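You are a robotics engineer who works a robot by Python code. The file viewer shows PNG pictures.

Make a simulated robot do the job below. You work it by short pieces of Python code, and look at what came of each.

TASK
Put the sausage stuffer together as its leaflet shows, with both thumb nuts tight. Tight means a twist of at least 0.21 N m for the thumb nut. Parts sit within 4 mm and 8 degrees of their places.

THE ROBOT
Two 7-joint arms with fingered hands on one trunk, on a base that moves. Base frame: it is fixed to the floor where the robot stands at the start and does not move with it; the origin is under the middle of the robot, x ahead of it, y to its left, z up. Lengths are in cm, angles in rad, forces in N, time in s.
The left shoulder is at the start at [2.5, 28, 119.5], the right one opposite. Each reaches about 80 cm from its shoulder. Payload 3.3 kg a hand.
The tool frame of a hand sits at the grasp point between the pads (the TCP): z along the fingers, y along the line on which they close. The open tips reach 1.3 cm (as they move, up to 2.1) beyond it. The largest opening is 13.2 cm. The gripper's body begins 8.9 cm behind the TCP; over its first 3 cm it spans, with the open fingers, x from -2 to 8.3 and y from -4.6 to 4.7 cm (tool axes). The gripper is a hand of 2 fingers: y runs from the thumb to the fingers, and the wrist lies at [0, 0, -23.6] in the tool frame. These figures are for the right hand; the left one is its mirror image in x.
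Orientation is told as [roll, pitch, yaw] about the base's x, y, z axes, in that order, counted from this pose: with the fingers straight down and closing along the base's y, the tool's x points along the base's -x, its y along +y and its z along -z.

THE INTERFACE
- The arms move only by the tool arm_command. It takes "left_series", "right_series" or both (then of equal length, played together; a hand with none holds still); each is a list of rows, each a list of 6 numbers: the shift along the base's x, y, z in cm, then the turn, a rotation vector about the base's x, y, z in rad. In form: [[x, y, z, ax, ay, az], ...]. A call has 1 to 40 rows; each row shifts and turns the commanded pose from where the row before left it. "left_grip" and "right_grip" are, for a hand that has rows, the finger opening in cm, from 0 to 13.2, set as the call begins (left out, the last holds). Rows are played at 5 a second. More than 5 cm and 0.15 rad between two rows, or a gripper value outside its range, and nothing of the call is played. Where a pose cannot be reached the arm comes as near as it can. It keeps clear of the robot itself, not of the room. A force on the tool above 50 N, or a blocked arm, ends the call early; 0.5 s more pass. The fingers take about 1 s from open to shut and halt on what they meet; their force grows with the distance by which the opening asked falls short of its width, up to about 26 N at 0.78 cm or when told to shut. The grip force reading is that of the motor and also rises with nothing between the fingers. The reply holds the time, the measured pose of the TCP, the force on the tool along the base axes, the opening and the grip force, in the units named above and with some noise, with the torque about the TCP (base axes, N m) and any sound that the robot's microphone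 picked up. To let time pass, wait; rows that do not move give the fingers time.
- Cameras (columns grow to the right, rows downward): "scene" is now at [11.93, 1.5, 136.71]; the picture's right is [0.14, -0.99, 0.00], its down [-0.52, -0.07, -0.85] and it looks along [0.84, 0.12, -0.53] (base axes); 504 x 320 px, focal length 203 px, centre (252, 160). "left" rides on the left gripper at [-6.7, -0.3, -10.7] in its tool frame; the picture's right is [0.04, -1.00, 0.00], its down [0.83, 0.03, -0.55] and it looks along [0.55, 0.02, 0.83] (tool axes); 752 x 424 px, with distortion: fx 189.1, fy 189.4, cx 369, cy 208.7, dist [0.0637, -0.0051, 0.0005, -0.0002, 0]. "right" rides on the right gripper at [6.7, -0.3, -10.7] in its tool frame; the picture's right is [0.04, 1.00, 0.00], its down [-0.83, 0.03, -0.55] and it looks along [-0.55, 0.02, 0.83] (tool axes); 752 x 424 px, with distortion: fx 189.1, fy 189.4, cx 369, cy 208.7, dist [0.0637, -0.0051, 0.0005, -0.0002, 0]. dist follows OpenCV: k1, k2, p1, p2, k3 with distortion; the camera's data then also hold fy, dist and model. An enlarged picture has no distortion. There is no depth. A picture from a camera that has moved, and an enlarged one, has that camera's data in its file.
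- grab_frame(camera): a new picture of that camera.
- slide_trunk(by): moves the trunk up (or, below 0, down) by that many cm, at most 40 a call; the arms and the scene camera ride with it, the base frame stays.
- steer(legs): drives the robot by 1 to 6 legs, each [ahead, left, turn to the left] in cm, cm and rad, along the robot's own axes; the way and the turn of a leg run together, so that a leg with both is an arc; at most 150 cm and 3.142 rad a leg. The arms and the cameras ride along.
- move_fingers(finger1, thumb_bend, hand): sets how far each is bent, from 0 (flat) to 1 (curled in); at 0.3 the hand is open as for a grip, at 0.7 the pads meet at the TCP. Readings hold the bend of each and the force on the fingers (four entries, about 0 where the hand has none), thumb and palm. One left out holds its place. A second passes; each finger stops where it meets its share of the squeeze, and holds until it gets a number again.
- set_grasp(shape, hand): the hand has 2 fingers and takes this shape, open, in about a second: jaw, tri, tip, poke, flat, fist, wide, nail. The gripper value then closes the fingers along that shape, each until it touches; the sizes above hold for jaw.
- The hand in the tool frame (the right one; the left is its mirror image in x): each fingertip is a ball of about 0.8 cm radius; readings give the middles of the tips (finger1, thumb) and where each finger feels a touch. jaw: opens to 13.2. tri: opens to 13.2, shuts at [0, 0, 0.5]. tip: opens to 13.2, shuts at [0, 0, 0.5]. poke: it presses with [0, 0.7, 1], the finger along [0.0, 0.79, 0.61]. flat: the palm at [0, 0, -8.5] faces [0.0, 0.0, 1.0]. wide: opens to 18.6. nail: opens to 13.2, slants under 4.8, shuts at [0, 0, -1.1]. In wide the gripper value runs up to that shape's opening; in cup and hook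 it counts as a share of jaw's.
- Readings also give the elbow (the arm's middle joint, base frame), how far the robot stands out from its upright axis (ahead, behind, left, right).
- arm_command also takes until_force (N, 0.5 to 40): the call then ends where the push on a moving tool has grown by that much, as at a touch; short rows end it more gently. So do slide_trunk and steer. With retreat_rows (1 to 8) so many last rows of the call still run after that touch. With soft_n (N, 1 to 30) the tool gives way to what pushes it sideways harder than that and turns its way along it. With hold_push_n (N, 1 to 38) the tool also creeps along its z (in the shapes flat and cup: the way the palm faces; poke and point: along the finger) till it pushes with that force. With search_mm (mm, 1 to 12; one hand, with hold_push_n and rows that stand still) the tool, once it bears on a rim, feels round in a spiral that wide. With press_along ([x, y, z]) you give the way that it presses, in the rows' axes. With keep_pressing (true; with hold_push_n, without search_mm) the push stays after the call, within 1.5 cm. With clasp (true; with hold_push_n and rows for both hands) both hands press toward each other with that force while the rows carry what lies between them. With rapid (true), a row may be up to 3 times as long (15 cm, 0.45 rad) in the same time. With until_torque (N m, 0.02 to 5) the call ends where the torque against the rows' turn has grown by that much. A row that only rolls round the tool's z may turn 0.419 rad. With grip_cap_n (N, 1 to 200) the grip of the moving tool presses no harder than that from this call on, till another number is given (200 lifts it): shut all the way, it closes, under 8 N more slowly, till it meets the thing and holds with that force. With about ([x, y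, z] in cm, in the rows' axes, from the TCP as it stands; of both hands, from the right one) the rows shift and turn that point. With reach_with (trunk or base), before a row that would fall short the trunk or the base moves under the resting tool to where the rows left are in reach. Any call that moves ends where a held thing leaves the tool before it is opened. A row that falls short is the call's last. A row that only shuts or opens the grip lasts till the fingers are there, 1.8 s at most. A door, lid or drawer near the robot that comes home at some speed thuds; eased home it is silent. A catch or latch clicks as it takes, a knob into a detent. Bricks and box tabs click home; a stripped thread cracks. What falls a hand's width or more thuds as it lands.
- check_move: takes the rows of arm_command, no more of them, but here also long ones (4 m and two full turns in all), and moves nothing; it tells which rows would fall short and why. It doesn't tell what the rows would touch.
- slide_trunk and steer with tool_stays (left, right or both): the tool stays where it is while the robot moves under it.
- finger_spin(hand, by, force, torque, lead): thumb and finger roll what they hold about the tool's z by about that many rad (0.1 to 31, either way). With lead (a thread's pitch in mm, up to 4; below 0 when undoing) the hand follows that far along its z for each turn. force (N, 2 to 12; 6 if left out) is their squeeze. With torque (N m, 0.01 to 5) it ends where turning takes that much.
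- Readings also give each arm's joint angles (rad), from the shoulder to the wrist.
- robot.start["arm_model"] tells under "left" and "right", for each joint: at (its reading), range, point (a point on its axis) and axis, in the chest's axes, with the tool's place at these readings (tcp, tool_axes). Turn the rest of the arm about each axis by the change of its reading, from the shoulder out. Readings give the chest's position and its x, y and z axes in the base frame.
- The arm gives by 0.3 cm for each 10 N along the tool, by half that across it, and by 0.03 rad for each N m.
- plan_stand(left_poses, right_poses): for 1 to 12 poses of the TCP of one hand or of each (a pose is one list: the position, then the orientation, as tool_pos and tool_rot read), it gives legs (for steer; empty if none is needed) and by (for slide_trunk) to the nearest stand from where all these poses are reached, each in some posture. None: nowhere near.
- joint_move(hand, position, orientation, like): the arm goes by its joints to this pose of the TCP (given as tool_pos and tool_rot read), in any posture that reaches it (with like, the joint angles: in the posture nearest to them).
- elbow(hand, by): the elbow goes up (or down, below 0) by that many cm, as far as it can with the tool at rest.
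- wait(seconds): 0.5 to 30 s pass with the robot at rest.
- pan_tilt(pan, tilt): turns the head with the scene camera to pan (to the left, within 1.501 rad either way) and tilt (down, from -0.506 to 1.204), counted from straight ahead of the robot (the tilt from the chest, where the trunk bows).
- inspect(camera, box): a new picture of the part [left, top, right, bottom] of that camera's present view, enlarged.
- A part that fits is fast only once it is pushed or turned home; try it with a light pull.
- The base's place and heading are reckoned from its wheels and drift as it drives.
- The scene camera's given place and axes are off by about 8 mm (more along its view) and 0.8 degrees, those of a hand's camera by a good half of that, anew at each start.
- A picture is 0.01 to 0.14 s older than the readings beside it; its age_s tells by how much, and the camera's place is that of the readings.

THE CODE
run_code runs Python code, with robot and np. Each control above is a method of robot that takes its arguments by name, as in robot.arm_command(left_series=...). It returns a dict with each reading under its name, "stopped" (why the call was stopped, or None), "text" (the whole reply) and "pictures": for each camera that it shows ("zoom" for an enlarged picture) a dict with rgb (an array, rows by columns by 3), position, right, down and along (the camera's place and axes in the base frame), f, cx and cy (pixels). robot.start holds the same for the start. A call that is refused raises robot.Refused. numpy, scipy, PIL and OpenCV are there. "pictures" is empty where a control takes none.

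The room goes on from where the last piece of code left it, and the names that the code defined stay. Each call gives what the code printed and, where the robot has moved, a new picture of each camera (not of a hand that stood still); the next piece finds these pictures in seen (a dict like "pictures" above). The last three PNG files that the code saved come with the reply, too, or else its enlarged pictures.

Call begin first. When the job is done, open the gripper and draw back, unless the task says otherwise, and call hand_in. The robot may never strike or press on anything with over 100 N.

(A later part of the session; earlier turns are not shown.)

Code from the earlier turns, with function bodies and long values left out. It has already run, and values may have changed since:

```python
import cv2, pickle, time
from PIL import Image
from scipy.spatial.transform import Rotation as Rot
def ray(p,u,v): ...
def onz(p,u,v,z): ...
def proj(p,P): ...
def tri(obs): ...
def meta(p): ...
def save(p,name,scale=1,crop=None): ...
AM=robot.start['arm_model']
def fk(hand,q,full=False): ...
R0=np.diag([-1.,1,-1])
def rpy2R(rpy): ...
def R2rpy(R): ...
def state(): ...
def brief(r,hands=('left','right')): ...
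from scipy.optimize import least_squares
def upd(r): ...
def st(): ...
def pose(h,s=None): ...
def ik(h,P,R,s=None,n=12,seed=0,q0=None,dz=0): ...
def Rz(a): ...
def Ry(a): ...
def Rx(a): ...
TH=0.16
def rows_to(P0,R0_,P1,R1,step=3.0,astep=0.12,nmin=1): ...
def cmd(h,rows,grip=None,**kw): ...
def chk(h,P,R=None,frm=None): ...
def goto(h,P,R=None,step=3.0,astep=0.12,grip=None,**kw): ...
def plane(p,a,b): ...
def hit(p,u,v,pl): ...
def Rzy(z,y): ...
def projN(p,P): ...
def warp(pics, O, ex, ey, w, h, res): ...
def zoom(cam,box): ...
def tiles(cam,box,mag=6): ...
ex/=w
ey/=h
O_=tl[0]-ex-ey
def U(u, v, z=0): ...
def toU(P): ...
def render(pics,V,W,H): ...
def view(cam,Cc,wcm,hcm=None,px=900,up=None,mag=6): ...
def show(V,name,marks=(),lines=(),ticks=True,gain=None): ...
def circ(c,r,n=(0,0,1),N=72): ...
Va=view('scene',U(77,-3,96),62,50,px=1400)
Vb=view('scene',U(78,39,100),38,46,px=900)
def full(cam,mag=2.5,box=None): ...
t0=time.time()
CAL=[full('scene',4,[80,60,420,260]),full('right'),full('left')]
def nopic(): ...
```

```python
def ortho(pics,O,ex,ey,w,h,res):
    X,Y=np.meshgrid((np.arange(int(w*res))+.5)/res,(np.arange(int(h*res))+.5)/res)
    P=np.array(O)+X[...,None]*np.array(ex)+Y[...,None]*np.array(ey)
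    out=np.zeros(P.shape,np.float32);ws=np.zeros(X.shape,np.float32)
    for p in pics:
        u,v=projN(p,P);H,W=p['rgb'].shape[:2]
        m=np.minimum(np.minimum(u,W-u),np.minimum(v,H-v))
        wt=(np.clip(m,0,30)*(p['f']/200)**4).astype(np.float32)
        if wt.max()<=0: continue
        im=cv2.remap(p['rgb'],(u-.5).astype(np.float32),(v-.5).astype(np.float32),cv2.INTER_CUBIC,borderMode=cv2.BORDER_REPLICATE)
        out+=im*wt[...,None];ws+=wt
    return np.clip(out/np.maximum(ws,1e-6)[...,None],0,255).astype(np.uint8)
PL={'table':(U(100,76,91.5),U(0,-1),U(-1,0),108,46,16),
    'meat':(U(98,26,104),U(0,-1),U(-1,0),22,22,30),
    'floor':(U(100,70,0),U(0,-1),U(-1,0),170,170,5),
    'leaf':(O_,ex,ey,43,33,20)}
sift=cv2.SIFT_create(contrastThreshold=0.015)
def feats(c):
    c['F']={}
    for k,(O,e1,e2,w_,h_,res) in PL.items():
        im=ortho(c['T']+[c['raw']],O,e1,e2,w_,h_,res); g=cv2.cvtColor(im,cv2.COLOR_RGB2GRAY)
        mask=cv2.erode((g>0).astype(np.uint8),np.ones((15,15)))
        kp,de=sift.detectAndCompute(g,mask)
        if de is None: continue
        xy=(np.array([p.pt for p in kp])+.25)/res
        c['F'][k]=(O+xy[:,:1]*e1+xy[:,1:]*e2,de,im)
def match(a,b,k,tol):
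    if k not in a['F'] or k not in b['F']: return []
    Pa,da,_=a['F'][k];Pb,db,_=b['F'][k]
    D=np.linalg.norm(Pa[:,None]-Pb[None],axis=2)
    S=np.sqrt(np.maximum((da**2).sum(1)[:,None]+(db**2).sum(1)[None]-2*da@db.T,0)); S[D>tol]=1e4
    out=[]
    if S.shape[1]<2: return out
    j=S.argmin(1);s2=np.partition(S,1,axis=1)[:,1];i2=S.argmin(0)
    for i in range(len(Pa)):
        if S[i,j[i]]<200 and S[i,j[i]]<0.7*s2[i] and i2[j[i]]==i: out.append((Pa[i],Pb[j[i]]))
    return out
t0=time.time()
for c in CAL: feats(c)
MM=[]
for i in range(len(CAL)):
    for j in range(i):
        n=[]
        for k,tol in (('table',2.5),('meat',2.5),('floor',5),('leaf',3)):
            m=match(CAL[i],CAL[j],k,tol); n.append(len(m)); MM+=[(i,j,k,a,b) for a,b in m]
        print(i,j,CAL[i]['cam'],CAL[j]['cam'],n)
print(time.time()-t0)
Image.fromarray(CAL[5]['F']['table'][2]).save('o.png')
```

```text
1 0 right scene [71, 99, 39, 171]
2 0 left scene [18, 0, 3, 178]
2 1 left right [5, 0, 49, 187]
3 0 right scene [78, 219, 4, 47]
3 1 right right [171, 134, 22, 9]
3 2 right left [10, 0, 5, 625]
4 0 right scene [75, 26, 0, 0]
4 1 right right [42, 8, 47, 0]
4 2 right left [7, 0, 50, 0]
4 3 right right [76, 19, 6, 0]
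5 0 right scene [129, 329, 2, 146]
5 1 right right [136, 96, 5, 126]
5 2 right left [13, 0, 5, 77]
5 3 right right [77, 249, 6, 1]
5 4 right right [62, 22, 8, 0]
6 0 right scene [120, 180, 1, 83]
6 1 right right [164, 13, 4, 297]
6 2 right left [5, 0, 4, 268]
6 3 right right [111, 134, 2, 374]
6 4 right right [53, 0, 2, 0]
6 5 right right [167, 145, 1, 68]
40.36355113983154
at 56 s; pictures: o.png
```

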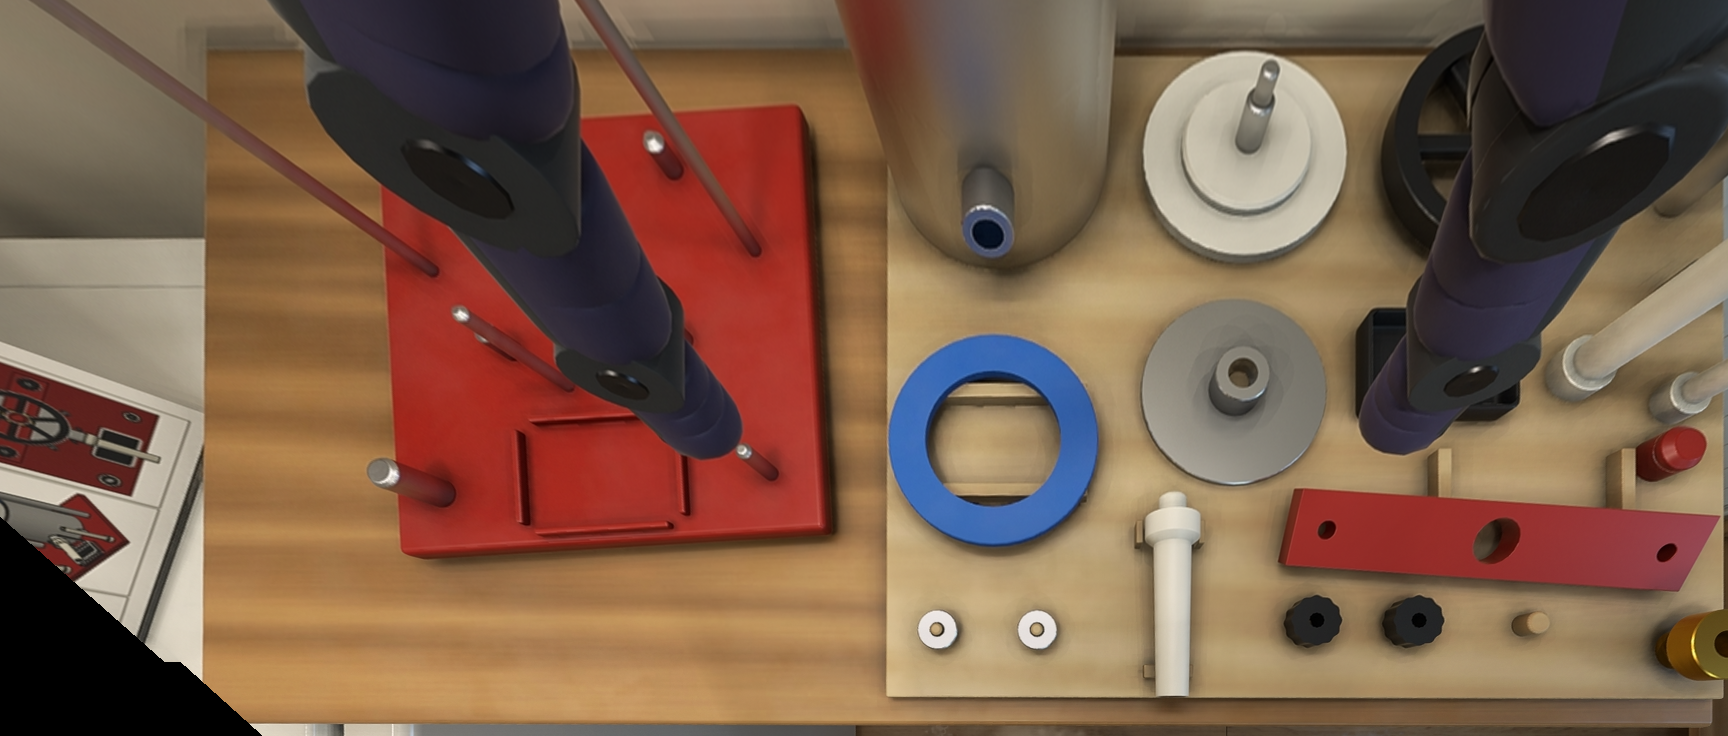

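```python
def camR(p): return np.c_[p['right'],p['down'],p['along']]
def ba(CAL,MM,cams=('scene','right','left'),x0=None,verbose=True):
    I=np.array([m[0] for m in MM]);J=np.array([m[1] for m in MM]);kind=np.array([m[2] for m in MM])
    Pos=np.array([c['raw']['position'] for c in CAL]);Rs=np.array([camR(c['raw']) for c in CAL]);ci=np.array([cams.index(c['cam']) for c in CAL])
    def loc(idx,P):
        d=P-Pos[idx];d/=np.linalg.norm(d,axis=1)[:,None];return np.einsum('nij,ni->nj',Rs[idx],d)
    da=loc(I,np.array([m[3] for m in MM]));db=loc(J,np.array([m[4] for m in MM]))
    nc=len(cams);nv=len(CAL)
    def geo(x):
        c=x[:6*nc].reshape(nc,6)[ci]+x[6*nc:].reshape(nv,6)
        R2=Rs@Rot.from_rotvec(c[:,3:]).as_matrix();P2=Pos+np.einsum('nij,nj->ni',Rs,c[:,:3])
        a=np.einsum('nij,nj->ni',R2[I],da);b=np.einsum('nij,nj->ni',R2[J],db);B=P2[J]-P2[I]
        n=np.cross(a,b);sn=np.linalg.norm(n,axis=1)
        e=(B*n).sum(1)/np.sqrt((np.cross(B,a)**2).sum(1)+(np.cross(B,b)**2).sum(1))
        ta=(np.cross(B,b)*n).sum(1)/sn**2
        X=P2[I]+a*ta[:,None]
        return e,X
    def f(x):
        e,X=geo(x); e=e/0.0006
        e=np.sign(e)*np.sqrt(np.log1p(e*e))*0.5
        fl=(X[kind=='floor',2])/0.6; fl=np.sign(fl)*np.sqrt(np.log1p(fl*fl))*0.3
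        pc=(x[:6*nc].reshape(nc,6)/[.5,.5,.5,.01,.01,.01]).ravel()
        pv=(x[6*nc:].reshape(nv,6)/[.03,.03,.03,.001,.001,.001]).ravel()
        return np.r_[e,fl,pc,pv]
    def f0(x):
        e,X=geo(x);e=e/0.004
        return np.r_[np.sign(e)*np.sqrt(np.log1p(e*e)),(x[:6*nc].reshape(nc,6)/[.5,.5,.5,.01,.01,.01]).ravel(),(x[6*nc:].reshape(nv,6)/[.03,.03,.03,.001,.001,.001]).ravel()]
    x=np.zeros(6*(nc+nv)); sc=np.tile([1,1,1,.02,.02,.02],nc+nv)
    e0=geo(x)[0]
    x=least_squares(f0,x,x_scale=sc).x; o=least_squares(f,x,x_scale=sc); x=o.x
    e,X=geo(x); cov=np.linalg.inv(o.jac.T@o.jac); sd=np.sqrt(np.diag(cov))
    if verbose:
        print('median err before/after (mrad)',np.median(abs(e0))*1e3,np.median(abs(e))*1e3)
        for k,c in enumerate(cams): print(c,x[6*k:6*k+3],x[6*k+3:6*k+6]*1e3,'sd',sd[6*k:6*k+3],sd[6*k+3:6*k+6]*1e3)
        print(x[6*nc:].reshape(nv,6)*[1,1,1,1e3,1e3,1e3])
        for k in ('floor','meat'):
            if (kind==k).any(): print(k,np.percentile(X[kind==k,2],[25,50,75]))
    return x,e,X
x,e,X=ba(CAL,MM)
```

```text
median err before/after (mrad) 2.9872616739393 0.1186032723019984
scene [ 0.79 -0.42  0.03] [-7.71 -1.62  8.82] sd [0.07 0.14 0.18] [1.38 1.42 1.64]
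right [-0.03 -0.24  0.71] [-2.62 -0.81  9.84] sd [0.03 0.11 0.17] [0.76 0.98 1.39]
left [ 0.38  0.08 -0.72] [ 1.87  2.46 -3.07] sd [0.1  0.14 0.19] [1.39 1.48 1.67]
[[ 0.   -0.    0.   -0.08 -0.02  0.09]
 [ 0.    0.01 -0.   -1.37  0.81 -1.04]
 [ 0.    0.   -0.    0.02  0.02 -0.03]
 [-0.03 -0.02  0.03  0.51 -0.15  0.22]
 [-0.02  0.03 -0.06  0.53 -0.46  0.96]
 [ 0.03  0.01  0.03  0.   -0.39 -0.61]
 [ 0.02 -0.02  0.01  0.3   0.18  0.58]]
floor [-0.14 -0.    0.14]
meat [104.92 104.93 104.94]
at 56 s; pictures: none, as the robot has not moved
```

```python
COR={c:x[6*k:6*k+6].copy() for k,c in enumerate(('scene','right','left'))}
XV=x[18:].reshape(-1,6)
def fix(p,cam,extra=0):
    c=COR[cam]+extra;Rc=camR(p);q=dict(p)
    q['position']=np.array(p['position'])+Rc@c[:3];R2=Rc@Rot.from_rotvec(c[3:]).as_matrix()
    q['right'],q['down'],q['along']=R2.T; return q
def vcam(o,Cc,wcm,hcm,px,up=None):
    a=np.array(Cc,float)-o;d=np.linalg.norm(a);a/=d
    if up is None: up=np.array([0,0,1.])+U(1,0)*0.5
    rt=np.cross(a,up);rt/=np.linalg.norm(rt);dn=np.cross(a,rt)
    W=int(px);H=int(px*hcm/wcm)
    return dict(position=o,right=rt,down=dn,along=a,f=px*d/wcm,cx=W/2,cy=H/2),W,H
def calview(i,Cc,wcm,hcm=None,px=900,up=None):
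    c=CAL[i];pics=[fix(p,c['cam'],XV[i]) for p in c['T']+[c['raw']]]
    V,W,H=vcam(pics[-1]['position'],Cc,wcm,hcm or wcm*.75,px,up);V['rgb']=render(pics,V,W,H);return V
show(calview(4,U(68,-14,93),36,26,1100),'a.png')
show(calview(3,U(80,-18,98),30,34,900),'b.png')
```

```text
at 56 s; pictures: a.png, b.png
```

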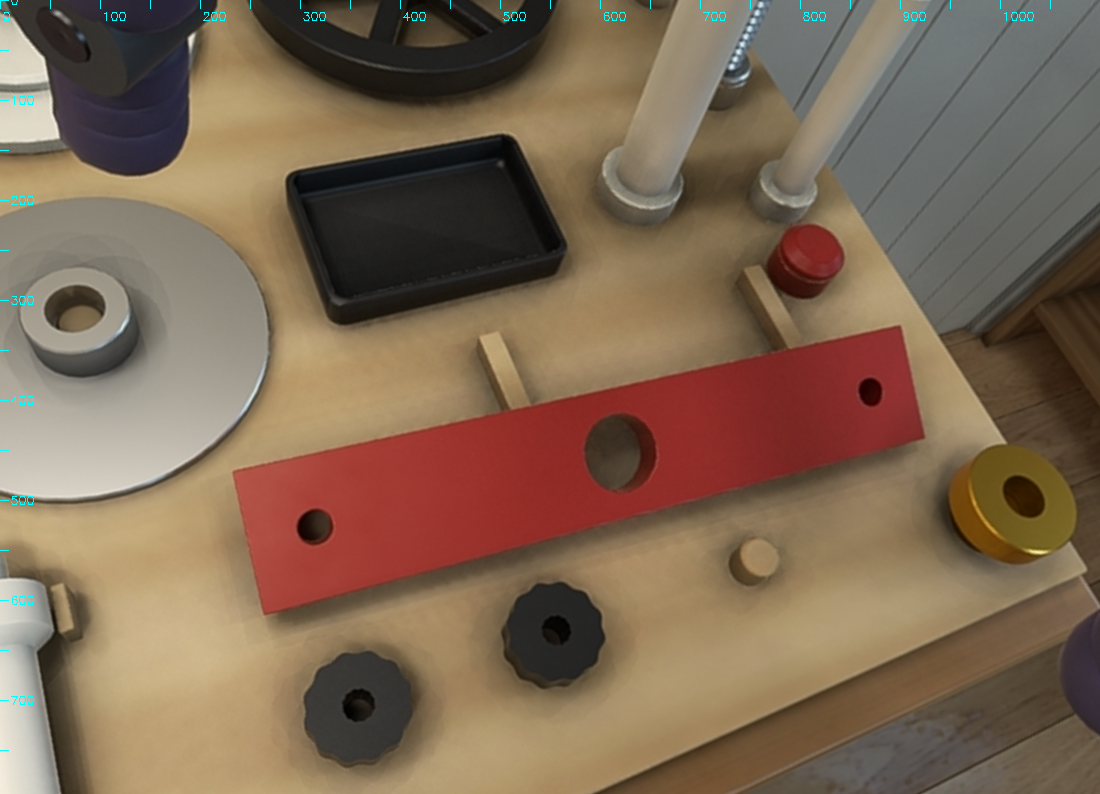

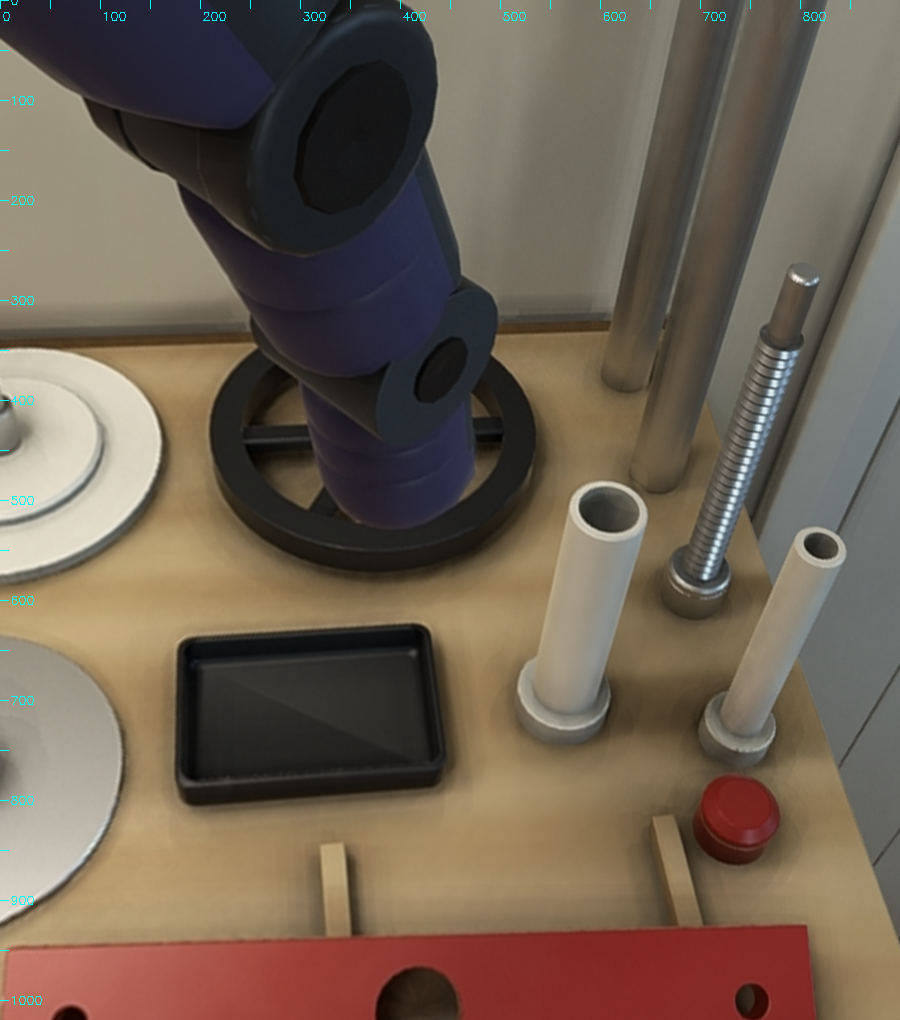

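```python
def fixV(V):
    p=V['raw'];q=fix(p,V['cam']);T=camR(q)@camR(p).T;W=dict(V)
    W['position']=q['position']
    for k in ('right','down','along'): W[k]=T@V[k]
    return W
Va2=fixV(Va);Vb2=fixV(Vb)
V4=calview(4,U(68,-14,93),36,26,1100);V3=calview(3,U(80,-18,98),30,34,900)
def T3(name,*obs):
    X,e=tri(obs);print('%-14s'%name,toU(X),e);return X
for n,a,b in [('br farL',(748,749),(234,471)),('br farR',(1258,709),(901,325)),('br nearR',(1274,802),(925,437)),('br nearL',(758,847),(263,614)),('hole L',(796,794),(315,526)),('hole C',(1017,775),(620,452)),('hole R',(1227,758),(870,392)),
  ('nut1',(819,910),(359,705)),('nut2',(957,887),(556,630)),('peg',(1119,867),(757,558)),('bush',(1343,849),(1023,496)),('cap',(1196,645),(809,250)),('plate hub',(641,634),(74,309)),('stick1',(923,684),(488,333)),('stick2',(1142,656),(750,266)),('tray farL',(781,551),(289,174)),('tray farR',(952,535),(511,135)),('tray nearR',(989,626),(566,245))]:
    T3(n,(Va2,*a),(V4,*b))
for n,a,b in [('nozzle big',(1120,436),(608,510)),('nozzle small',(1260,454),(821,546)),('spindle top',(1242,271),(803,274)),('cap',(1196,645),(740,805))]:
    T3(n,(Va2,*a),(V3,*b))
V6=calview(6,U(78,39,100),38,46,900);show(V6,'a.png')
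V5=calview(5,U(74,10,93),36,36,1000);show(V5,'b.png')
V1=calview(1,U(86,-22,103),22,34,600);show(V1,'c.png')
```

```text
br farL        [68.22 -3.94 93.85] [0.0, 0.0]
br farR        [ 66.43 -27.24  93.87] [0.0, 0.0]
br nearR       [ 62.67 -26.96  92.13] [0.0, 0.0]
br nearL       [64.43 -3.6  92.27] [0.01, 0.01]
hole L         [66.21 -5.64 93.02] [0.0, 0.0]
hole C         [ 65.42 -15.38  93.13] [0.03, 0.03]
hole R         [ 64.68 -25.21  93.01] [0.02, 0.02]
nut1           [61.06 -5.28 92.49] [0.0, 0.0]
nut2           [ 60.99 -11.23  92.6 ] [0.0, 0.0]
peg            [ 60.88 -18.67  92.04] [0.06, 0.06]
bush           [ 59.33 -28.12  93.42] [0.02, 0.02]
cap            [ 71.18 -26.85  92.29] [0.02, 0.02]
plate hub      [75.3  -0.91 93.1 ] [0.03, 0.03]
stick1         [ 71.55 -13.41  91.71] [0.0, 0.0]
stick2         [ 71.27 -24.22  91.97] [0.04, 0.04]
tray farL      [79.83 -8.84 91.97] [0.05, 0.05]
tray farR      [ 79.12 -17.22  92.61] [0.03, 0.03]
tray nearR     [ 74.65 -17.95  91.11] [0.05, 0.05]
nozzle big     [ 76.5  -22.03 101.76] [0.01, 0.01]
nozzle small   [ 74.81 -28.22 101.51] [0.0, 0.0]
spindle top    [ 80.95 -28.12 106.78] [0.0, 0.0]
cap            [ 71.44 -27.13  91.89] [0.02, 0.02]
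at 56 s; pictures: a.png, b.png, c.png
```

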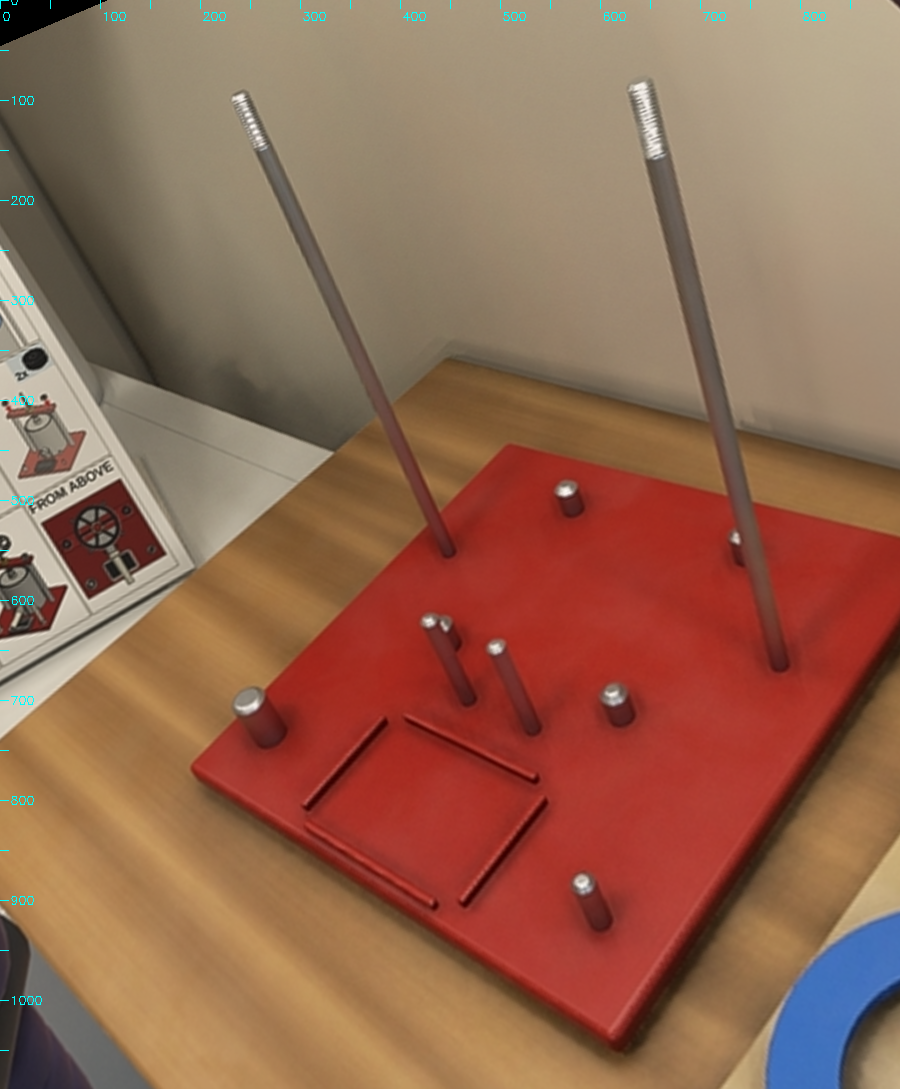

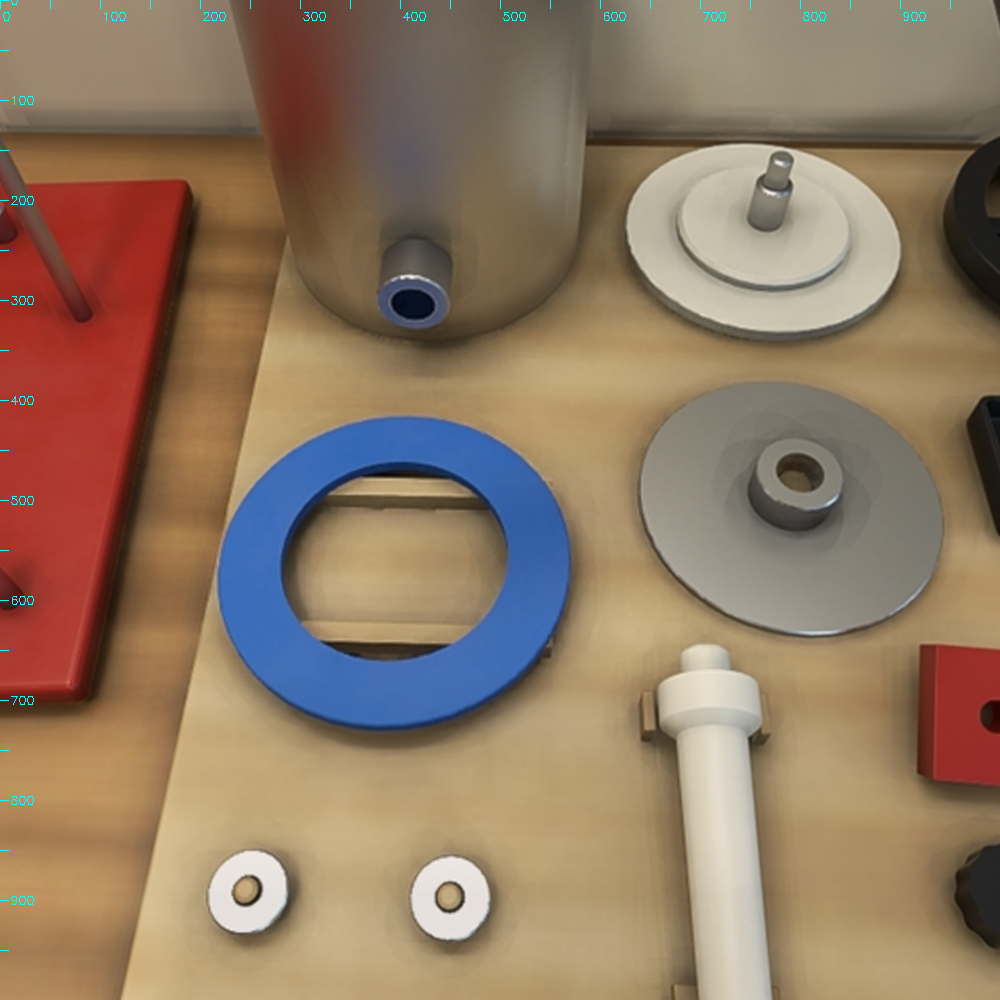

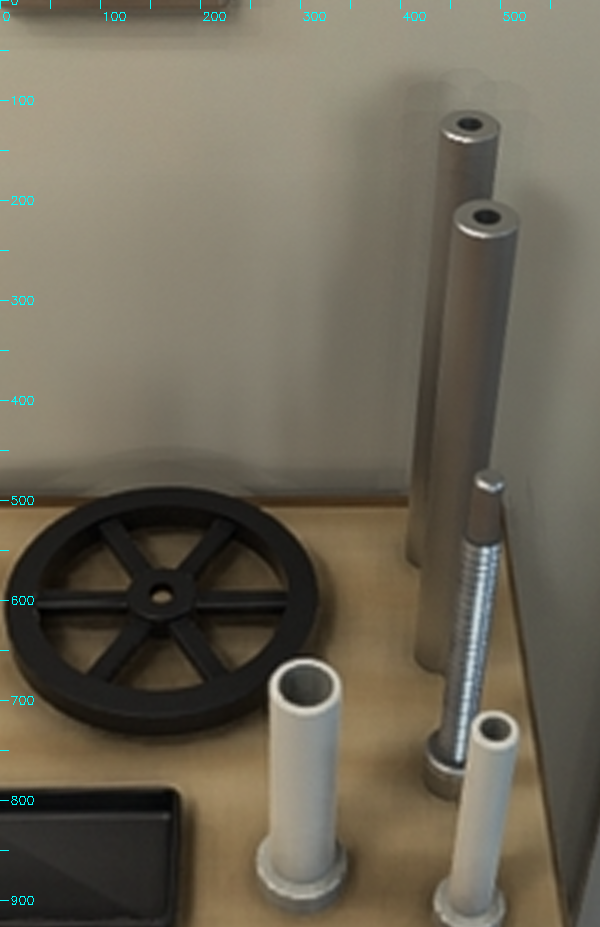

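```python
F={}
for n,a,b in [('rodL top',(184,122),(240,93)),('rodR top',(691,130),(640,81)),('rodL foot',(325,562),(449,552)),('rodR foot',(727,598),(780,665)),('pinBL',(438,466),(566,484)),('pinFR',(601,651),(614,688)),('tallL',(418,621),(428,617)),('tallR',(507,630),(495,643)),('pegL',(215,752),(249,699)),('pegR',(676,810),(582,879)),
   ('ribB l',(384,731),(406,717)),('ribB r',(555,750),(536,776)),('ribF l',(341,860),(307,826)),('ribF r',(519,882),(434,902)),('ribL b',(360,739),(384,719)),('ribL f',(323,843),(305,804)),('ribR b',(574,765),(544,800)),('ribR f',(546,873),(462,902))]:
    F[n]=T3(n,(Vb2,*a),(V6,*b))
print('pinBR',toU(onz(Vb2,645,482,F['pinBL'][2])),'pinFL',toU(onz(Vb2,379,628,F['pinBL'][2])))
for n,a,b in [('piston top',(597,366),(781,158)),('plate hub',(641,634),(799,473)),('outlet',(296,536),(412,304)),('wash1',(252,1017),(246,889)),('wash2',(412,991),(449,896))]:
    F[n]=T3(n,(Va2,*a),(V5,*b))
for n,a,b in [('tube near',(1231,68),(487,217)),('wheel',(877,386),(162,593)),('spindle top',(1242,271),(489,479)),('nozzle big',(1120,436),(306,686))]:
    F[n]=T3(n,(Va2,*a),(V1,*b))
print('tube far',toU(onz(V1,470,124,F['tube near'][2])))
```

```text
rodL top       [ 82.9   47.71 117.42] [0.01, 0.01]
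rodR top       [ 83.82  28.05 117.45] [0.02, 0.02]
rodL foot      [82.76 47.63 92.  ] [0.04, 0.04]
rodR foot      [83.75 28.05 91.99] [0.01, 0.01]
pinBL          [88.25 43.23 93.72] [0.01, 0.01]
pinFR          [78.53 32.47 93.6 ] [0.02, 0.02]
tallL          [75.75 39.42 97.51] [0.0, 0.0]
tallR          [75.94 35.47 97.55] [0.02, 0.02]
pegL           [69.4  47.21 94.55] [0.03, 0.03]
pegR           [70.32 27.15 94.76] [0.01, 0.01]
ribB l         [73.36 41.2  92.34] [0.01, 0.01]
ribB r         [73.9  33.47 92.29] [0.04, 0.04]
ribF l         [66.66 40.81 92.41] [0.03, 0.03]
ribF r         [67.21 33.15 92.33] [0.01, 0.01]
ribL b         [72.75 42.13 92.33] [0.01, 0.01]
ribL f         [67.4  41.95 92.26] [0.06, 0.06]
ribR b         [73.21 32.42 92.32] [0.03, 0.03]
ribR f         [67.85 32.18 92.3 ] [0.0, 0.0]
pinBR [88.72 32.93 93.72] pinFL [77.92 42.75 93.72]
piston top     [89.65 -1.61 95.6 ] [0.03, 0.03]
plate hub      [75.52 -0.98 92.78] [0.04, 0.04]
outlet         [81.2  13.46 95.48] [0.0, 0.0]
wash1          [60.83 17.24 92.1 ] [0.0, 0.0]
wash2          [60.74 11.23 92.16] [0.01, 0.01]
tube near      [ 87.23 -28.12 112.85] [0.0, 0.0]
wheel          [ 89.02 -16.36  92.92] [0.02, 0.02]
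spindle top    [ 80.82 -28.   106.92] [0.01, 0.01]
nozzle big     [ 76.43 -21.98 101.85] [0.0, 0.0]
tube far [ 93.26 -28.18 112.85]
at 56 s; pictures: none, as the robot has not moved
```

```python
from scipy.ndimage import map_coordinates, gaussian_filter
def edgepts(V,pts,nrm3,win,thr=2.0):
    # pts Nx3 on model curve, nrm3 Nx3 outward; search +-win cm (in the image) for the strongest edge
    if 'g' not in V: V['g']=gaussian_filter(V['rgb'].astype(np.float32),(1,1,0))
    u,v=projN(V,pts);q=np.c_[u,v]
    tg=np.gradient(q,axis=0);tg/=np.linalg.norm(tg,axis=1)[:,None]+1e-9;n=np.c_[tg[:,1],-tg[:,0]]
    s=V['f']/np.linalg.norm(pts.mean(0)-V['position']);k=max(int(win*s),2);t=np.arange(-k-1,k+1.01,.5)
    X=q[:,None]+t[None,:,None]*n[:,None]
    H,W=V['rgb'].shape[:2]
    pr=np.stack([map_coordinates(V['g'][...,c],[X[...,1]-.5,X[...,0]-.5],order=1,mode='nearest') for c in range(3)],-1)
    g=np.linalg.norm(np.gradient(pr,.5,axis=1),axis=2)
    gw=g*np.exp(-.5*(t/k)**2)
    j=gw[:,1:-1].argmax(1)+1;i=np.arange(len(j));a,b,c=g[i,j-1],g[i,j],g[i,j+1]
    off=np.clip(.5*(a-c)/(a-2*b+c-1e-9),-1,1)*.5
    ok=(b>thr)&(b>=a)&(b>=c)&(q[:,0]>k)&(q[:,0]<W-k)&(q[:,1]>k)&(q[:,1]<H-k)
    return q+(t[j]+off)[:,None]*n,n,ok,s
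def fitcirc(Vs,c,r,wins=(.3,.15,.08),fixz=False,fixr=False,far=False,n=(0,0,1),name='',tilt=False,quiet=False):
    c=np.array(c,float);n0=np.array(n,float);p=np.r_[c,r,0,0];free=[0,1]+([] if fixz else [2])+([] if fixr else [3])+([4,5] if tilt else [])
    base=circ([0,0,0],1,n0,121)[:-1]
    def mod(p): return p[:3]+p[3]*Rot.from_rotvec([p[4],p[5],0]).apply(base)
    for w_ in wins:
        obs=[]
        for V in Vs:
            e,nn,ok,s=edgepts(V,mod(p),None,w_)
            if far:
                d=p[:3]-V['position'];d=d-n0*(d@n0);d/=np.linalg.norm(d);ok&=(base@d*(1 if far>0 else -1))>-.15
            obs.append((V,e,nn,ok,s))
        def f(y):
            q=p.copy();q[free]=y;P=mod(q);out=[]
            for V,e,nn,ok,s in obs:
                u,v=projN(V,P);out.append((((np.c_[u,v]-e)*nn).sum(1)/s)[ok])
            return np.concatenate(out)
        o=least_squares(f,p[free],loss='cauchy',f_scale=w_/5);p[free]=o.x
    if not quiet: print('%-12s'%name,toU(p[:3]),'r %.3f'%p[3],'med %.3f n %d'%(np.median(abs(o.fun)),len(o.fun)),p[4:]*1e3 if tilt else '')
    return (p[:3].copy(),p[3]) if not tilt else p.copy()
def cv(Cc,w_,idx=(0,1,3,4,5,6),px=500): return [calview(i,Cc,w_,w_,px) for i in idx]
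def grid(Vs,name,lines=(),marks=(),cols=3,gain=None):
    ims=[]
    for V in Vs:
        show(V,'/tmp/t.png',marks,lines,gain=gain);ims.append(np.array(Image.open('/tmp/t.png')))
    while len(ims)%cols: ims.append(np.zeros_like(ims[0]))
    Image.fromarray(np.vstack([np.hstack(ims[i:i+cols]) for i in range(0,len(ims),cols)])).save(name)
G={}
c=onz(Va2,315,757,92.4);Vs=cv(c,16,(0,1,5,6));G['ringO']=fitcirc(Vs,c,6.1,wins=(.5,.3,.15,.08),far=1,name='ringO');G['ringI']=fitcirc(Vs,G['ringO'][0],3.95,far=-1,name='ringI');
grid(Vs[::2],'a.png',[circ(*G['ringO']),circ(*G['ringI'])],cols=2)
c=onz(Va2,257,206,107);Vs=cv(c,18,(0,1,3,5));G['rim']=fitcirc(Vs,c,6.4,wins=(.8,.5,.3,.15,.08),name='rim');grid(Vs,'b.png',[circ(*G['rim'])],cols=2)
c=U(89.6,-1.6,91.6);Vs=cv(c,16,(0,1,5,6));G['pisO']=fitcirc(Vs,c,6,wins=(.5,.3,.15,.08),far=1,name='pisO');G['pisI']=fitcirc(Vs,c+[0,0,.5],3.8,far=1,name='pisI');grid(Vs[::2],'c.png',[circ(*G['pisO']),circ(*G['pisI'])],cols=2)
```

```text
ringO        [71.94 13.68 92.45] r 6.222 med 0.003 n 172 
ringI        [71.95 13.69 92.51] r 4.012 med 0.005 n 147 
rim          [ 89.7   13.34 106.95] r 6.512 med 0.012 n 185 
pisO         [89.58 -1.61 91.74] r 6.147 med 0.004 n 164 
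pisI         [89.57 -1.6  92.3 ] r 3.706 med 0.006 n 119
at 56 s; pictures: b.png, t.png, c.png
```

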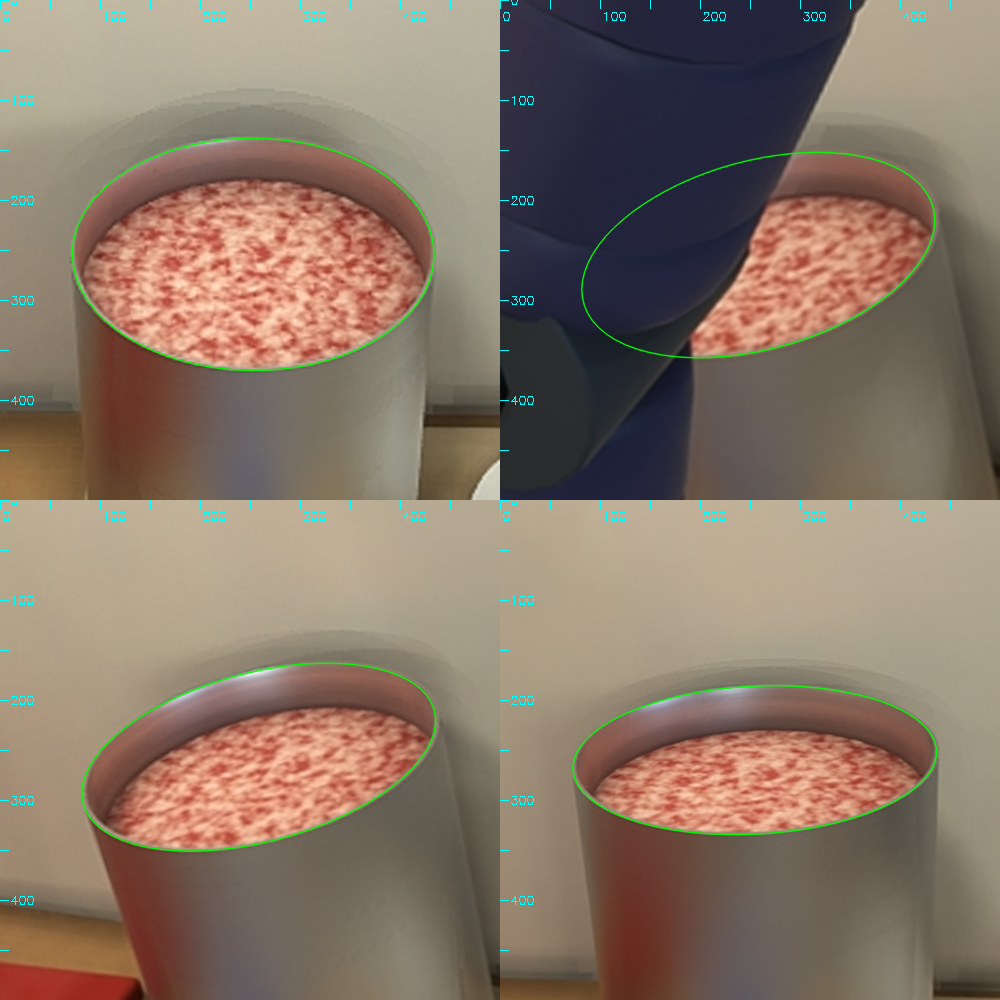

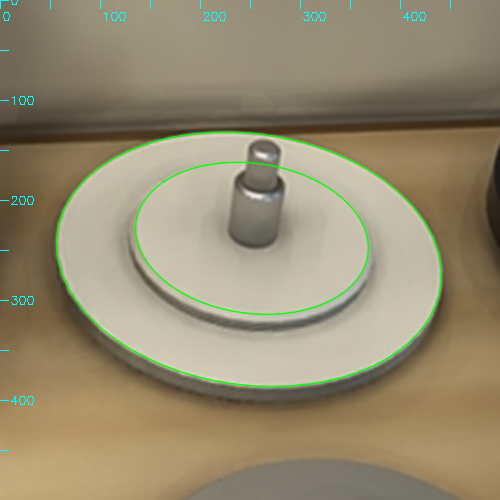

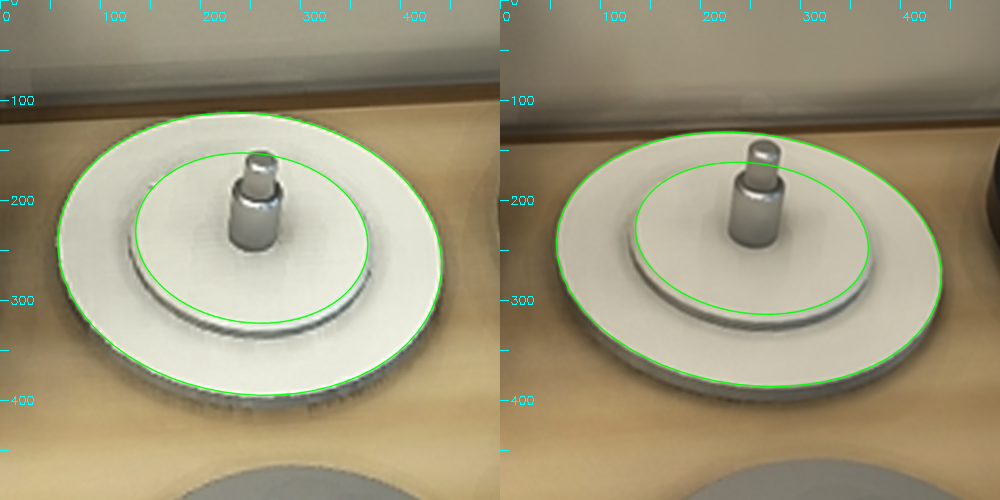

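```python
def draw(V,marks=(),lines=(),ticks=True,gain=None):
    im=V['rgb'].copy()
    if gain: im=(255*(im/255.)**gain).astype(np.uint8)
    H,W=im.shape[:2]
    if ticks:
        for x in range(0,W,50):
            cv2.line(im,(x,0),(x,8),(0,255,255),1)
            if x%100==0: cv2.putText(im,str(x),(x+2,20),0,0.4,(0,255,255),1)
        for y in range(0,H,50):
            cv2.line(im,(0,y),(8,y),(0,255,255),1)
            if y%100==0: cv2.putText(im,str(y),(10,y+4),0,0.4,(0,255,255),1)
    for m in marks:
        q=proj(V,m)-.5; cv2.drawMarker(im,(int(round(q[0])),int(round(q[1]))),(0,255,0),cv2.MARKER_CROSS,12,1)
    for L in lines:
        u,v=projN(V,np.array(L)); pts=np.round((np.c_[u,v]-.5)*16).astype(np.int32)
        cv2.polylines(im,[pts],False,(0,255,0),1,cv2.LINE_AA,4)
    return im
def show(V,name,marks=(),lines=(),ticks=True,gain=None): Image.fromarray(draw(V,marks,lines,ticks,gain)).save(name)
def grid(Vs,name,lines=(),marks=(),cols=None,gain=None):
    cols=cols or len(Vs)
    ims=[draw(V,marks,lines,gain=gain) for V in Vs]
    while len(ims)%cols: ims.append(np.zeros_like(ims[0]))
    Image.fromarray(np.vstack([np.hstack(ims[i:i+cols]) for i in range(0,len(ims),cols)])).save(name)
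def bfk(h,Q):
    m=AM[h];N=len(Q);Rr=np.tile(np.eye(3),(N,1,1));t=np.zeros((N,3));pts=[];axs=[]
    for i in range(7):
        a=np.array(m['axis'][i]);a=a/np.linalg.norm(a);p=np.array(m['point'][i])
        pts.append(Rr@p+t);axs.append(Rr@a)
        K=np.array([[0,-a[2],a[1]],[a[2],0,-a[0]],[-a[1],a[0],0]]);d=(Q[:,i]-m['at'][i])[:,None,None]
        Ri=np.eye(3)+np.sin(d)*K+(1-np.cos(d))*(K@K)
        t=t+np.einsum('nij,nj->ni',Rr,p-Ri@p);Rr=Rr@Ri
    return Rr@np.array(m['tcp'])+t,Rr@np.array(m['tool_axes']).T,np.stack(pts,1),np.stack(axs,1)
def bik(h,Pc,Rc,Q,it=60):
    rg=np.array(AM[h]['range']);mid=rg.mean(1);half=(rg[:,1]-rg[:,0])/2;Q=Q.copy()
    for k in range(it):
        P,A,pts,axs=bfk(h,Q)
        e=np.c_[Pc-P,25*Rot.from_matrix(Rc@A.transpose(0,2,1)).as_rotvec()]
        J=np.concatenate([np.cross(axs,P[:,None]-pts),25*axs],2).transpose(0,2,1)
        xq=(Q-mid)/half;g=-0.15*xq**5*(k<it-8)
        JJ=J@J.transpose(0,2,1)+np.eye(6)*(9 if k<it-20 else .3)
        dq=g+np.einsum('nji,nj->ni',J,np.linalg.solve(JJ,(e-np.einsum('nij,nj->ni',J,g))[...,None])[...,0])
        dq*=np.minimum(1,.35/(np.abs(dq).max(1)+1e-9))[:,None]
        Q=np.clip(Q+dq,rg[:,0],rg[:,1])
    P,A,pts,axs=bfk(h,Q);e=np.linalg.norm(np.c_[Pc-P,25*Rot.from_matrix(Rc@A.transpose(0,2,1)).as_rotvec()],axis=1)
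    return Q,e,(half-np.abs(Q-mid)).min(1),pts
def OR(az,tilt,flip=True):
    # table-frame orientation: pointing azimuth az, tilt from vertical; flip: right camera on top
    return Rz(az)@Ry(-tilt)@(Rz(np.pi) if flip else np.eye(3))@R0
SE={'down':[0.4,0.2,-0.2,1.2,0.2,-1.2,1.5],'out':[1.2,0.6,-1.6,1.3,-0.9,-0.2,-2.0],'up':[2.1,0.4,-2.2,1.5,-1.1,0.5,-2.0],'down2':[0.4,0.2,-0.2,1.2,0.2,-1.2,-1.5],'out2':[1.2,0.6,-1.6,1.3,-0.9,-0.2,2.0]}
def test(h,stand,zc,poses):
    Cc=Rz(stand[2]);cp=np.array([stand[0],stand[1],zc])+Cc@[0.4,0,0]
    Pc=np.array([Cc.T@(np.array(P)-cp) for P,R in poses for s_ in SE]);Rc=np.array([Cc.T@R for P,R in poses for s_ in SE]);Q=np.array([SE[s_] for _ in poses for s_ in SE],float)
    Q,e,m,pts=bik(h,Pc,Rc,Q);m=np.where(e<.2,m,-1).reshape(len(poses),-1)
    return m,Q.reshape(len(poses),-1,7),(pts@Cc.T+cp).reshape(len(poses),-1,7,3)
TASK={'tray':([77,-13.3,92],0,.6),'trayP':([70.3,37.2,93],0,.6),'cyl':([89.7,13.3,104.5],0,.6),'cylP':([83.3,37.9,112],.8,.6),'pis':([89.6,-1.6,93.5],0,.7),'pisP':([83.3,37.9,112],.3,.7),'ring':([72,13.7,92.3],0,.5),'spin':([81,-28,104],-.6,.8),'spinP':([83.3,37.9,125],.5,.8),
 'tube':([93.3,-28.2,110],-.5,1.2),'tubeP':([82.9,47.7,137],.5,1.2),'tubeP2':([82.9,47.7,111],.5,1.2),'bridge':([65.4,-15.4,92.5],1.57,.5),'bridgeP':([83.3,37.9,127],1.6,.5),'bush':([59.3,-28,93],-.7,.6),'wash':([60.8,17.2,92],.3,.3),'nut':([61,-5.3,92],0,0),'nutR':([83.8,28,117],0,0),'nutL':([82.9,47.7,117],0,0),'wheel':([89,-16.4,92],0,.6),'noz':([66,2.8,93],0,.6),'nozP':([71,37.3,96.5],0,.6),'spare':([69.4,47.2,102],.6,.6)}
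poses=[(P,OR(a,t)) for P,a,t in TASK.values()]
for stand in [(28,30,0),(28,28,.4),(26,26,.7),(34,30,.2)]:
    ms=np.array([test('right',stand,zc,poses)[0] for zc in (118,133,147)])
    print(stand,' '.join('%s:%s'%(n,'/'.join('%d'%(10*v) if v>=0 else '-' for v in ms[:,i].max(1))) for i,n in enumerate(TASK)))
```

```text
(28, 30, 0) tray:4/3/8 trayP:0/0/- cyl:3/4/4 cylP:0/1/1 pis:5/6/- pisP:-/0/0 ring:2/4/5 spin:3/7/7 spinP:0/2/2 tube:9/8/4 tubeP:-/0/0 tubeP2:0/0/- bridge:0/3/- bridgeP:-/-/- bush:1/5/6 wash:2/3/6 nut:1/2/4 nutR:-/-/- nutL:-/-/- wheel:4/6/- noz:0/3/7 nozP:0/0/- spare:-/-/-
(28, 28, 0.4) tray:2/2/7 trayP:1/2/2 cyl:1/2/6 cylP:4/4/4 pis:3/6/7 pisP:2/2/4 ring:-/3/7 spin:4/5/6 spinP:2/3/3 tube:6/7/8 tubeP:2/2/4 tubeP2:4/4/3 bridge:4/8/9 bridgeP:-/2/1 bush:-/3/7 wash:-/1/6 nut:-/2/6 nutR:-/-/2 nutL:-/-/- wheel:2/6/7 noz:-/0/5 nozP:1/1/3 spare:2/2/2
(26, 26, 0.7) tray:0/3/4 trayP:1/0/5 cyl:-/1/6 cylP:2/3/5 pis:3/4/6 pisP:1/1/4 ring:-/1/6 spin:0/4/8 spinP:1/1/2 tube:5/7/7 tubeP:1/1/3 tubeP2:2/4/5 bridge:1/3/6 bridgeP:-/0/0 bush:0/1/6 wash:-/-/5 nut:-/1/5 nutR:-/1/2 nutL:-/-/1 wheel:3/5/8 noz:-/-/4 nozP:1/1/4 spare:2/2/4
(34, 30, 0.2) tray:2/1/6 trayP:-/1/1 cyl:2/2/6 cylP:4/5/5 pis:3/5/7 pisP:2/2/3 ring:-/2/6 spin:1/5/7 spinP:3/3/3 tube:6/6/8 tubeP:1/2/2 tubeP2:2/2/2 bridge:4/6/8 bridgeP:-/1/1 bush:0/3/5 wash:-/1/6 nut:-/1/5 nutR:-/1/2 nutL:-/-/- wheel:2/5/7 noz:-/0/5 nozP:-/1/2 spare:0/1/1
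at 56 s; pictures: none, as the robot has not moved
```

```python
stand=(29,25,.5)
for zc in (147,135):
  m,Q,pts=test('right',stand,zc,poses);print(zc)
  for i,n in enumerate(TASK):
    j=m[i].argmax();print('%-8s'%n,m[i],Q[i,j],pts[i,j,3].round(0))
```

```text
147
tray     [0.44 0.23 0.23 0.18 0.58] [-0.57  0.41  0.45  1.59 -0.36 -0.55  2.33] [ 40. -16. 124.]
trayP    [0.14 0.28 0.27 0.29 0.14] [ 0.81 -0.11 -1.6   0.9  -0.77 -1.18 -2.04] [ 60.  17. 127.]
cyl      [0.58 0.54 0.55 0.5  0.67] [ 0.17  0.29 -0.19  1.69  0.31 -1.33  1.97] [ 55.  -2. 120.]
cylP     [0.26 0.57 0.58 0.18 0.33] [ 1.52  0.41 -1.9   1.54 -0.79 -0.46 -2.42] [ 73.   7. 145.]
pis      [0.52 0.44 0.45 0.42 0.7 ] [-0.09  0.3   0.25  1.39 -0.1  -0.7   2.03] [ 49.  -7. 119.]
pisP     [0.47 0.26 0.28 0.17 0.52] [ 0.63  0.12 -0.95  1.52  0.64 -1.48  2.05] [ 61.   9. 124.]
ring     [0.55 0.77 0.73 0.77 0.66] [ 0.8   0.69 -1.79  1.75 -0.66 -1.16 -1.96] [ 67.  -5. 130.]
spin     [ 0.47  0.76  0.76  0.03 -1.  ] [ 0.27  1.61 -1.5   1.76  0.1  -0.84 -2.22] [ 59. -24. 146.]
spinP    [0.31 0.28 0.29 0.3  0.32] [ 0.63  0.09 -0.55  1.88 -0.07 -1.69  2.2 ] [ 62.   9. 125.]
tube     [0.67 0.39 0.4  0.35 0.79] [-0.29  0.51  0.52  1.47  0.25 -0.49  2.21] [ 48. -14. 123.]
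tubeP    [0.45 0.18 0.18 0.2  0.45] [ 1.16  0.1  -1.32  1.67  0.87 -1.56  2.02] [ 68.  14. 136.]
tubeP2   [0.28 0.34 0.34 0.35 0.33] [ 1.31 -0.06 -2.22  1.21 -0.32 -1.17 -2.2 ] [ 67.  18. 138.]
bridge   [ 0.26 -1.   -1.    0.12  0.91] [-0.05  1.39 -1.34  1.25  0.06  0.58  2.09] [ 58. -23. 139.]
bridgeP  [-1.    0.04  0.04 -1.    0.16] [ 1.66  0.42 -1.43  1.12 -1.31  0.18  2.79] [ 73.   6. 150.]
bush     [0.2  0.71 0.7  0.66 0.36] [-0.21  1.3  -1.7   1.69  0.76 -0.88 -2.29] [ 55. -24. 137.]
wash     [0.62 0.56 0.55 0.57 0.61] [-0.29  0.25 -0.71  1.89  0.82 -1.23  1.71] [ 42.  -6. 119.]
nut      [0.17 0.58 0.58 0.54 0.  ] [ 0.43  1.28 -1.53  1.93 -0.57 -0.57 -2.32] [ 61. -20. 137.]
nutR     [-1.    0.23  0.24 -1.   -1.  ] [ 1.78  0.21 -2.13  1.02 -1.23  0.45 -1.81] [ 71.  12. 152.]
nutL     [-1. -1. -1. -1. -1.] [ 1.24 -0.38 -0.13  0.4   0.   -1.66  2.44] [ 62.  24. 141.]
wheel    [0.69 0.41 0.42 0.37 0.9 ] [-0.1   0.54  0.53  1.05 -0.52 -0.52  2.11] [ 52. -13. 123.]
noz      [ 0.47 -1.   -1.   -1.    0.54] [-0.42  0.71 -0.88  1.93  0.93 -0.9   2.33] [ 46. -18. 125.]
nozP     [0.2  0.32 0.3  0.34 0.21] [ 0.81 -0.06 -1.44  1.03 -0.94 -1.3  -2.01] [ 61.  16. 127.]
spare    [0.23 0.29 0.29 0.2  0.25] [ 1.12 -0.11 -1.76  1.15 -0.9  -0.88 -2.21] [ 64.  19. 134.]
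135
tray     [ 0.23  0.2   0.18 -1.   -1.  ] [ 0.75 -0.17  2.04  2.04 -0.58 -1.55  0.52] [ 60.  13. 113.]
trayP    [0.21 0.04 0.04 0.22 0.21] [ 0.56 -0.05 -0.89  1.42 -0.99 -1.79 -2.4 ] [ 58.  13. 112.]
cyl      [ 0.25  0.21  0.21 -1.    0.26] [ 0.33  0.19  0.12  1.95 -0.37 -1.75  2.29] [ 57.   2. 109.]
cylP     [0.2  0.44 0.45 0.18 0.13] [ 1.82  0.42 -1.85  1.66 -1.02 -0.27 -2.22] [ 73.   6. 141.]
pis      [0.43 0.45 0.46 0.36 0.6 ] [-0.06  0.2   0.54  1.84 -0.44 -1.14  2.07] [ 48.  -5. 107.]
pisP     [ 0.16  0.23  0.23 -1.    0.19] [ 1.9   0.1  -2.01  1.6  -1.24 -0.38 -1.45] [ 69.  14. 143.]
ring     [ 0.31  0.11  0.11 -1.    0.3 ] [ 0.35  0.81 -1.3   2.2   0.82 -1.64  2.56] [ 61. -12. 115.]
spin     [ 0.45  0.44  0.45  0.29 -1.  ] [ 1.06  1.99 -1.74  2.07 -0.45 -0.8  -2.24] [ 50. -27. 139.]
spinP    [0.01 0.27 0.27 0.   0.02] [ 2.2   0.26 -1.94  1.78 -1.19 -0.24 -1.64] [ 68.   8. 151.]
tube     [0.68 0.5  0.42 0.58 0.09] [ 0.06  0.28  1.03  1.82 -0.13 -0.88  1.74] [ 52.  -6. 108.]
tubeP    [0.28 0.22 0.22 0.   0.29] [ 1.26 -0.02 -0.87  1.66  0.24 -1.71  2.21] [ 68.  17. 128.]
tubeP2   [0.39 0.47 0.46 0.48 0.45] [ 1.46  0.08 -1.82  1.5  -0.86 -1.25 -2.05] [ 70.  16. 131.]
bridge   [-1.   -1.   -1.   -1.    0.76] [ 0.44  1.81 -1.71  1.7  -0.06  0.54  2.08] [ 56. -25. 139.]
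bridgeP  [-1.    0.13  0.13 -1.    0.09] [ 2.3   0.28 -2.41  1.23 -0.51  0.87 -2.88] [ 67.   7. 153.]
bush     [ 0.24  0.33 -1.   -1.   -1.  ] [-0.34  1.63 -1.75  2.14  1.13 -0.86 -2.57] [ 58. -25. 134.]
wash     [ 0.15  0.16  0.16 -1.    0.15] [ 1.47  0.15 -2.34  2.35 -1.3  -0.81 -0.69] [ 71.  13. 130.]
nut      [-1.    0.15  0.15 -1.   -1.  ] [ 0.67  1.55 -1.44  2.36 -0.98 -0.53 -2.  ] [ 60. -23. 133.]
nutR     [-1.    0.21  0.21 -1.   -1.  ] [ 2.09  0.12 -2.34  1.02 -1.25  0.8  -1.82] [ 68.  13. 148.]
nutL     [-1. -1. -1. -1. -1.] [ 1.47 -0.4  -0.05  0.39 -0.   -1.85  2.45] [ 62.  24. 135.]
wheel    [ 0.53  0.29  0.29  0.27 -1.  ] [ 0.34  0.13  1.37  1.56 -0.67 -1.32  1.33] [ 56.   1. 108.]
noz      [ 0.04  0.05  0.05  0.05 -1.  ] [ 0.57  1.18 -1.59  2.47 -0.76 -1.56 -1.95] [ 63. -18. 123.]
nozP     [0.11 0.07 0.07 0.11 0.11] [ 0.81  0.04 -1.56  1.53  0.93 -1.9   2.57] [ 62.  13. 115.]
spare    [0.3  0.23 0.23 0.28 0.32] [ 0.64 -0.08 -1.07  1.59  0.39 -1.64  2.17] [ 58.  14. 113.]
at 56 s; pictures: none, as the robot has not moved
```

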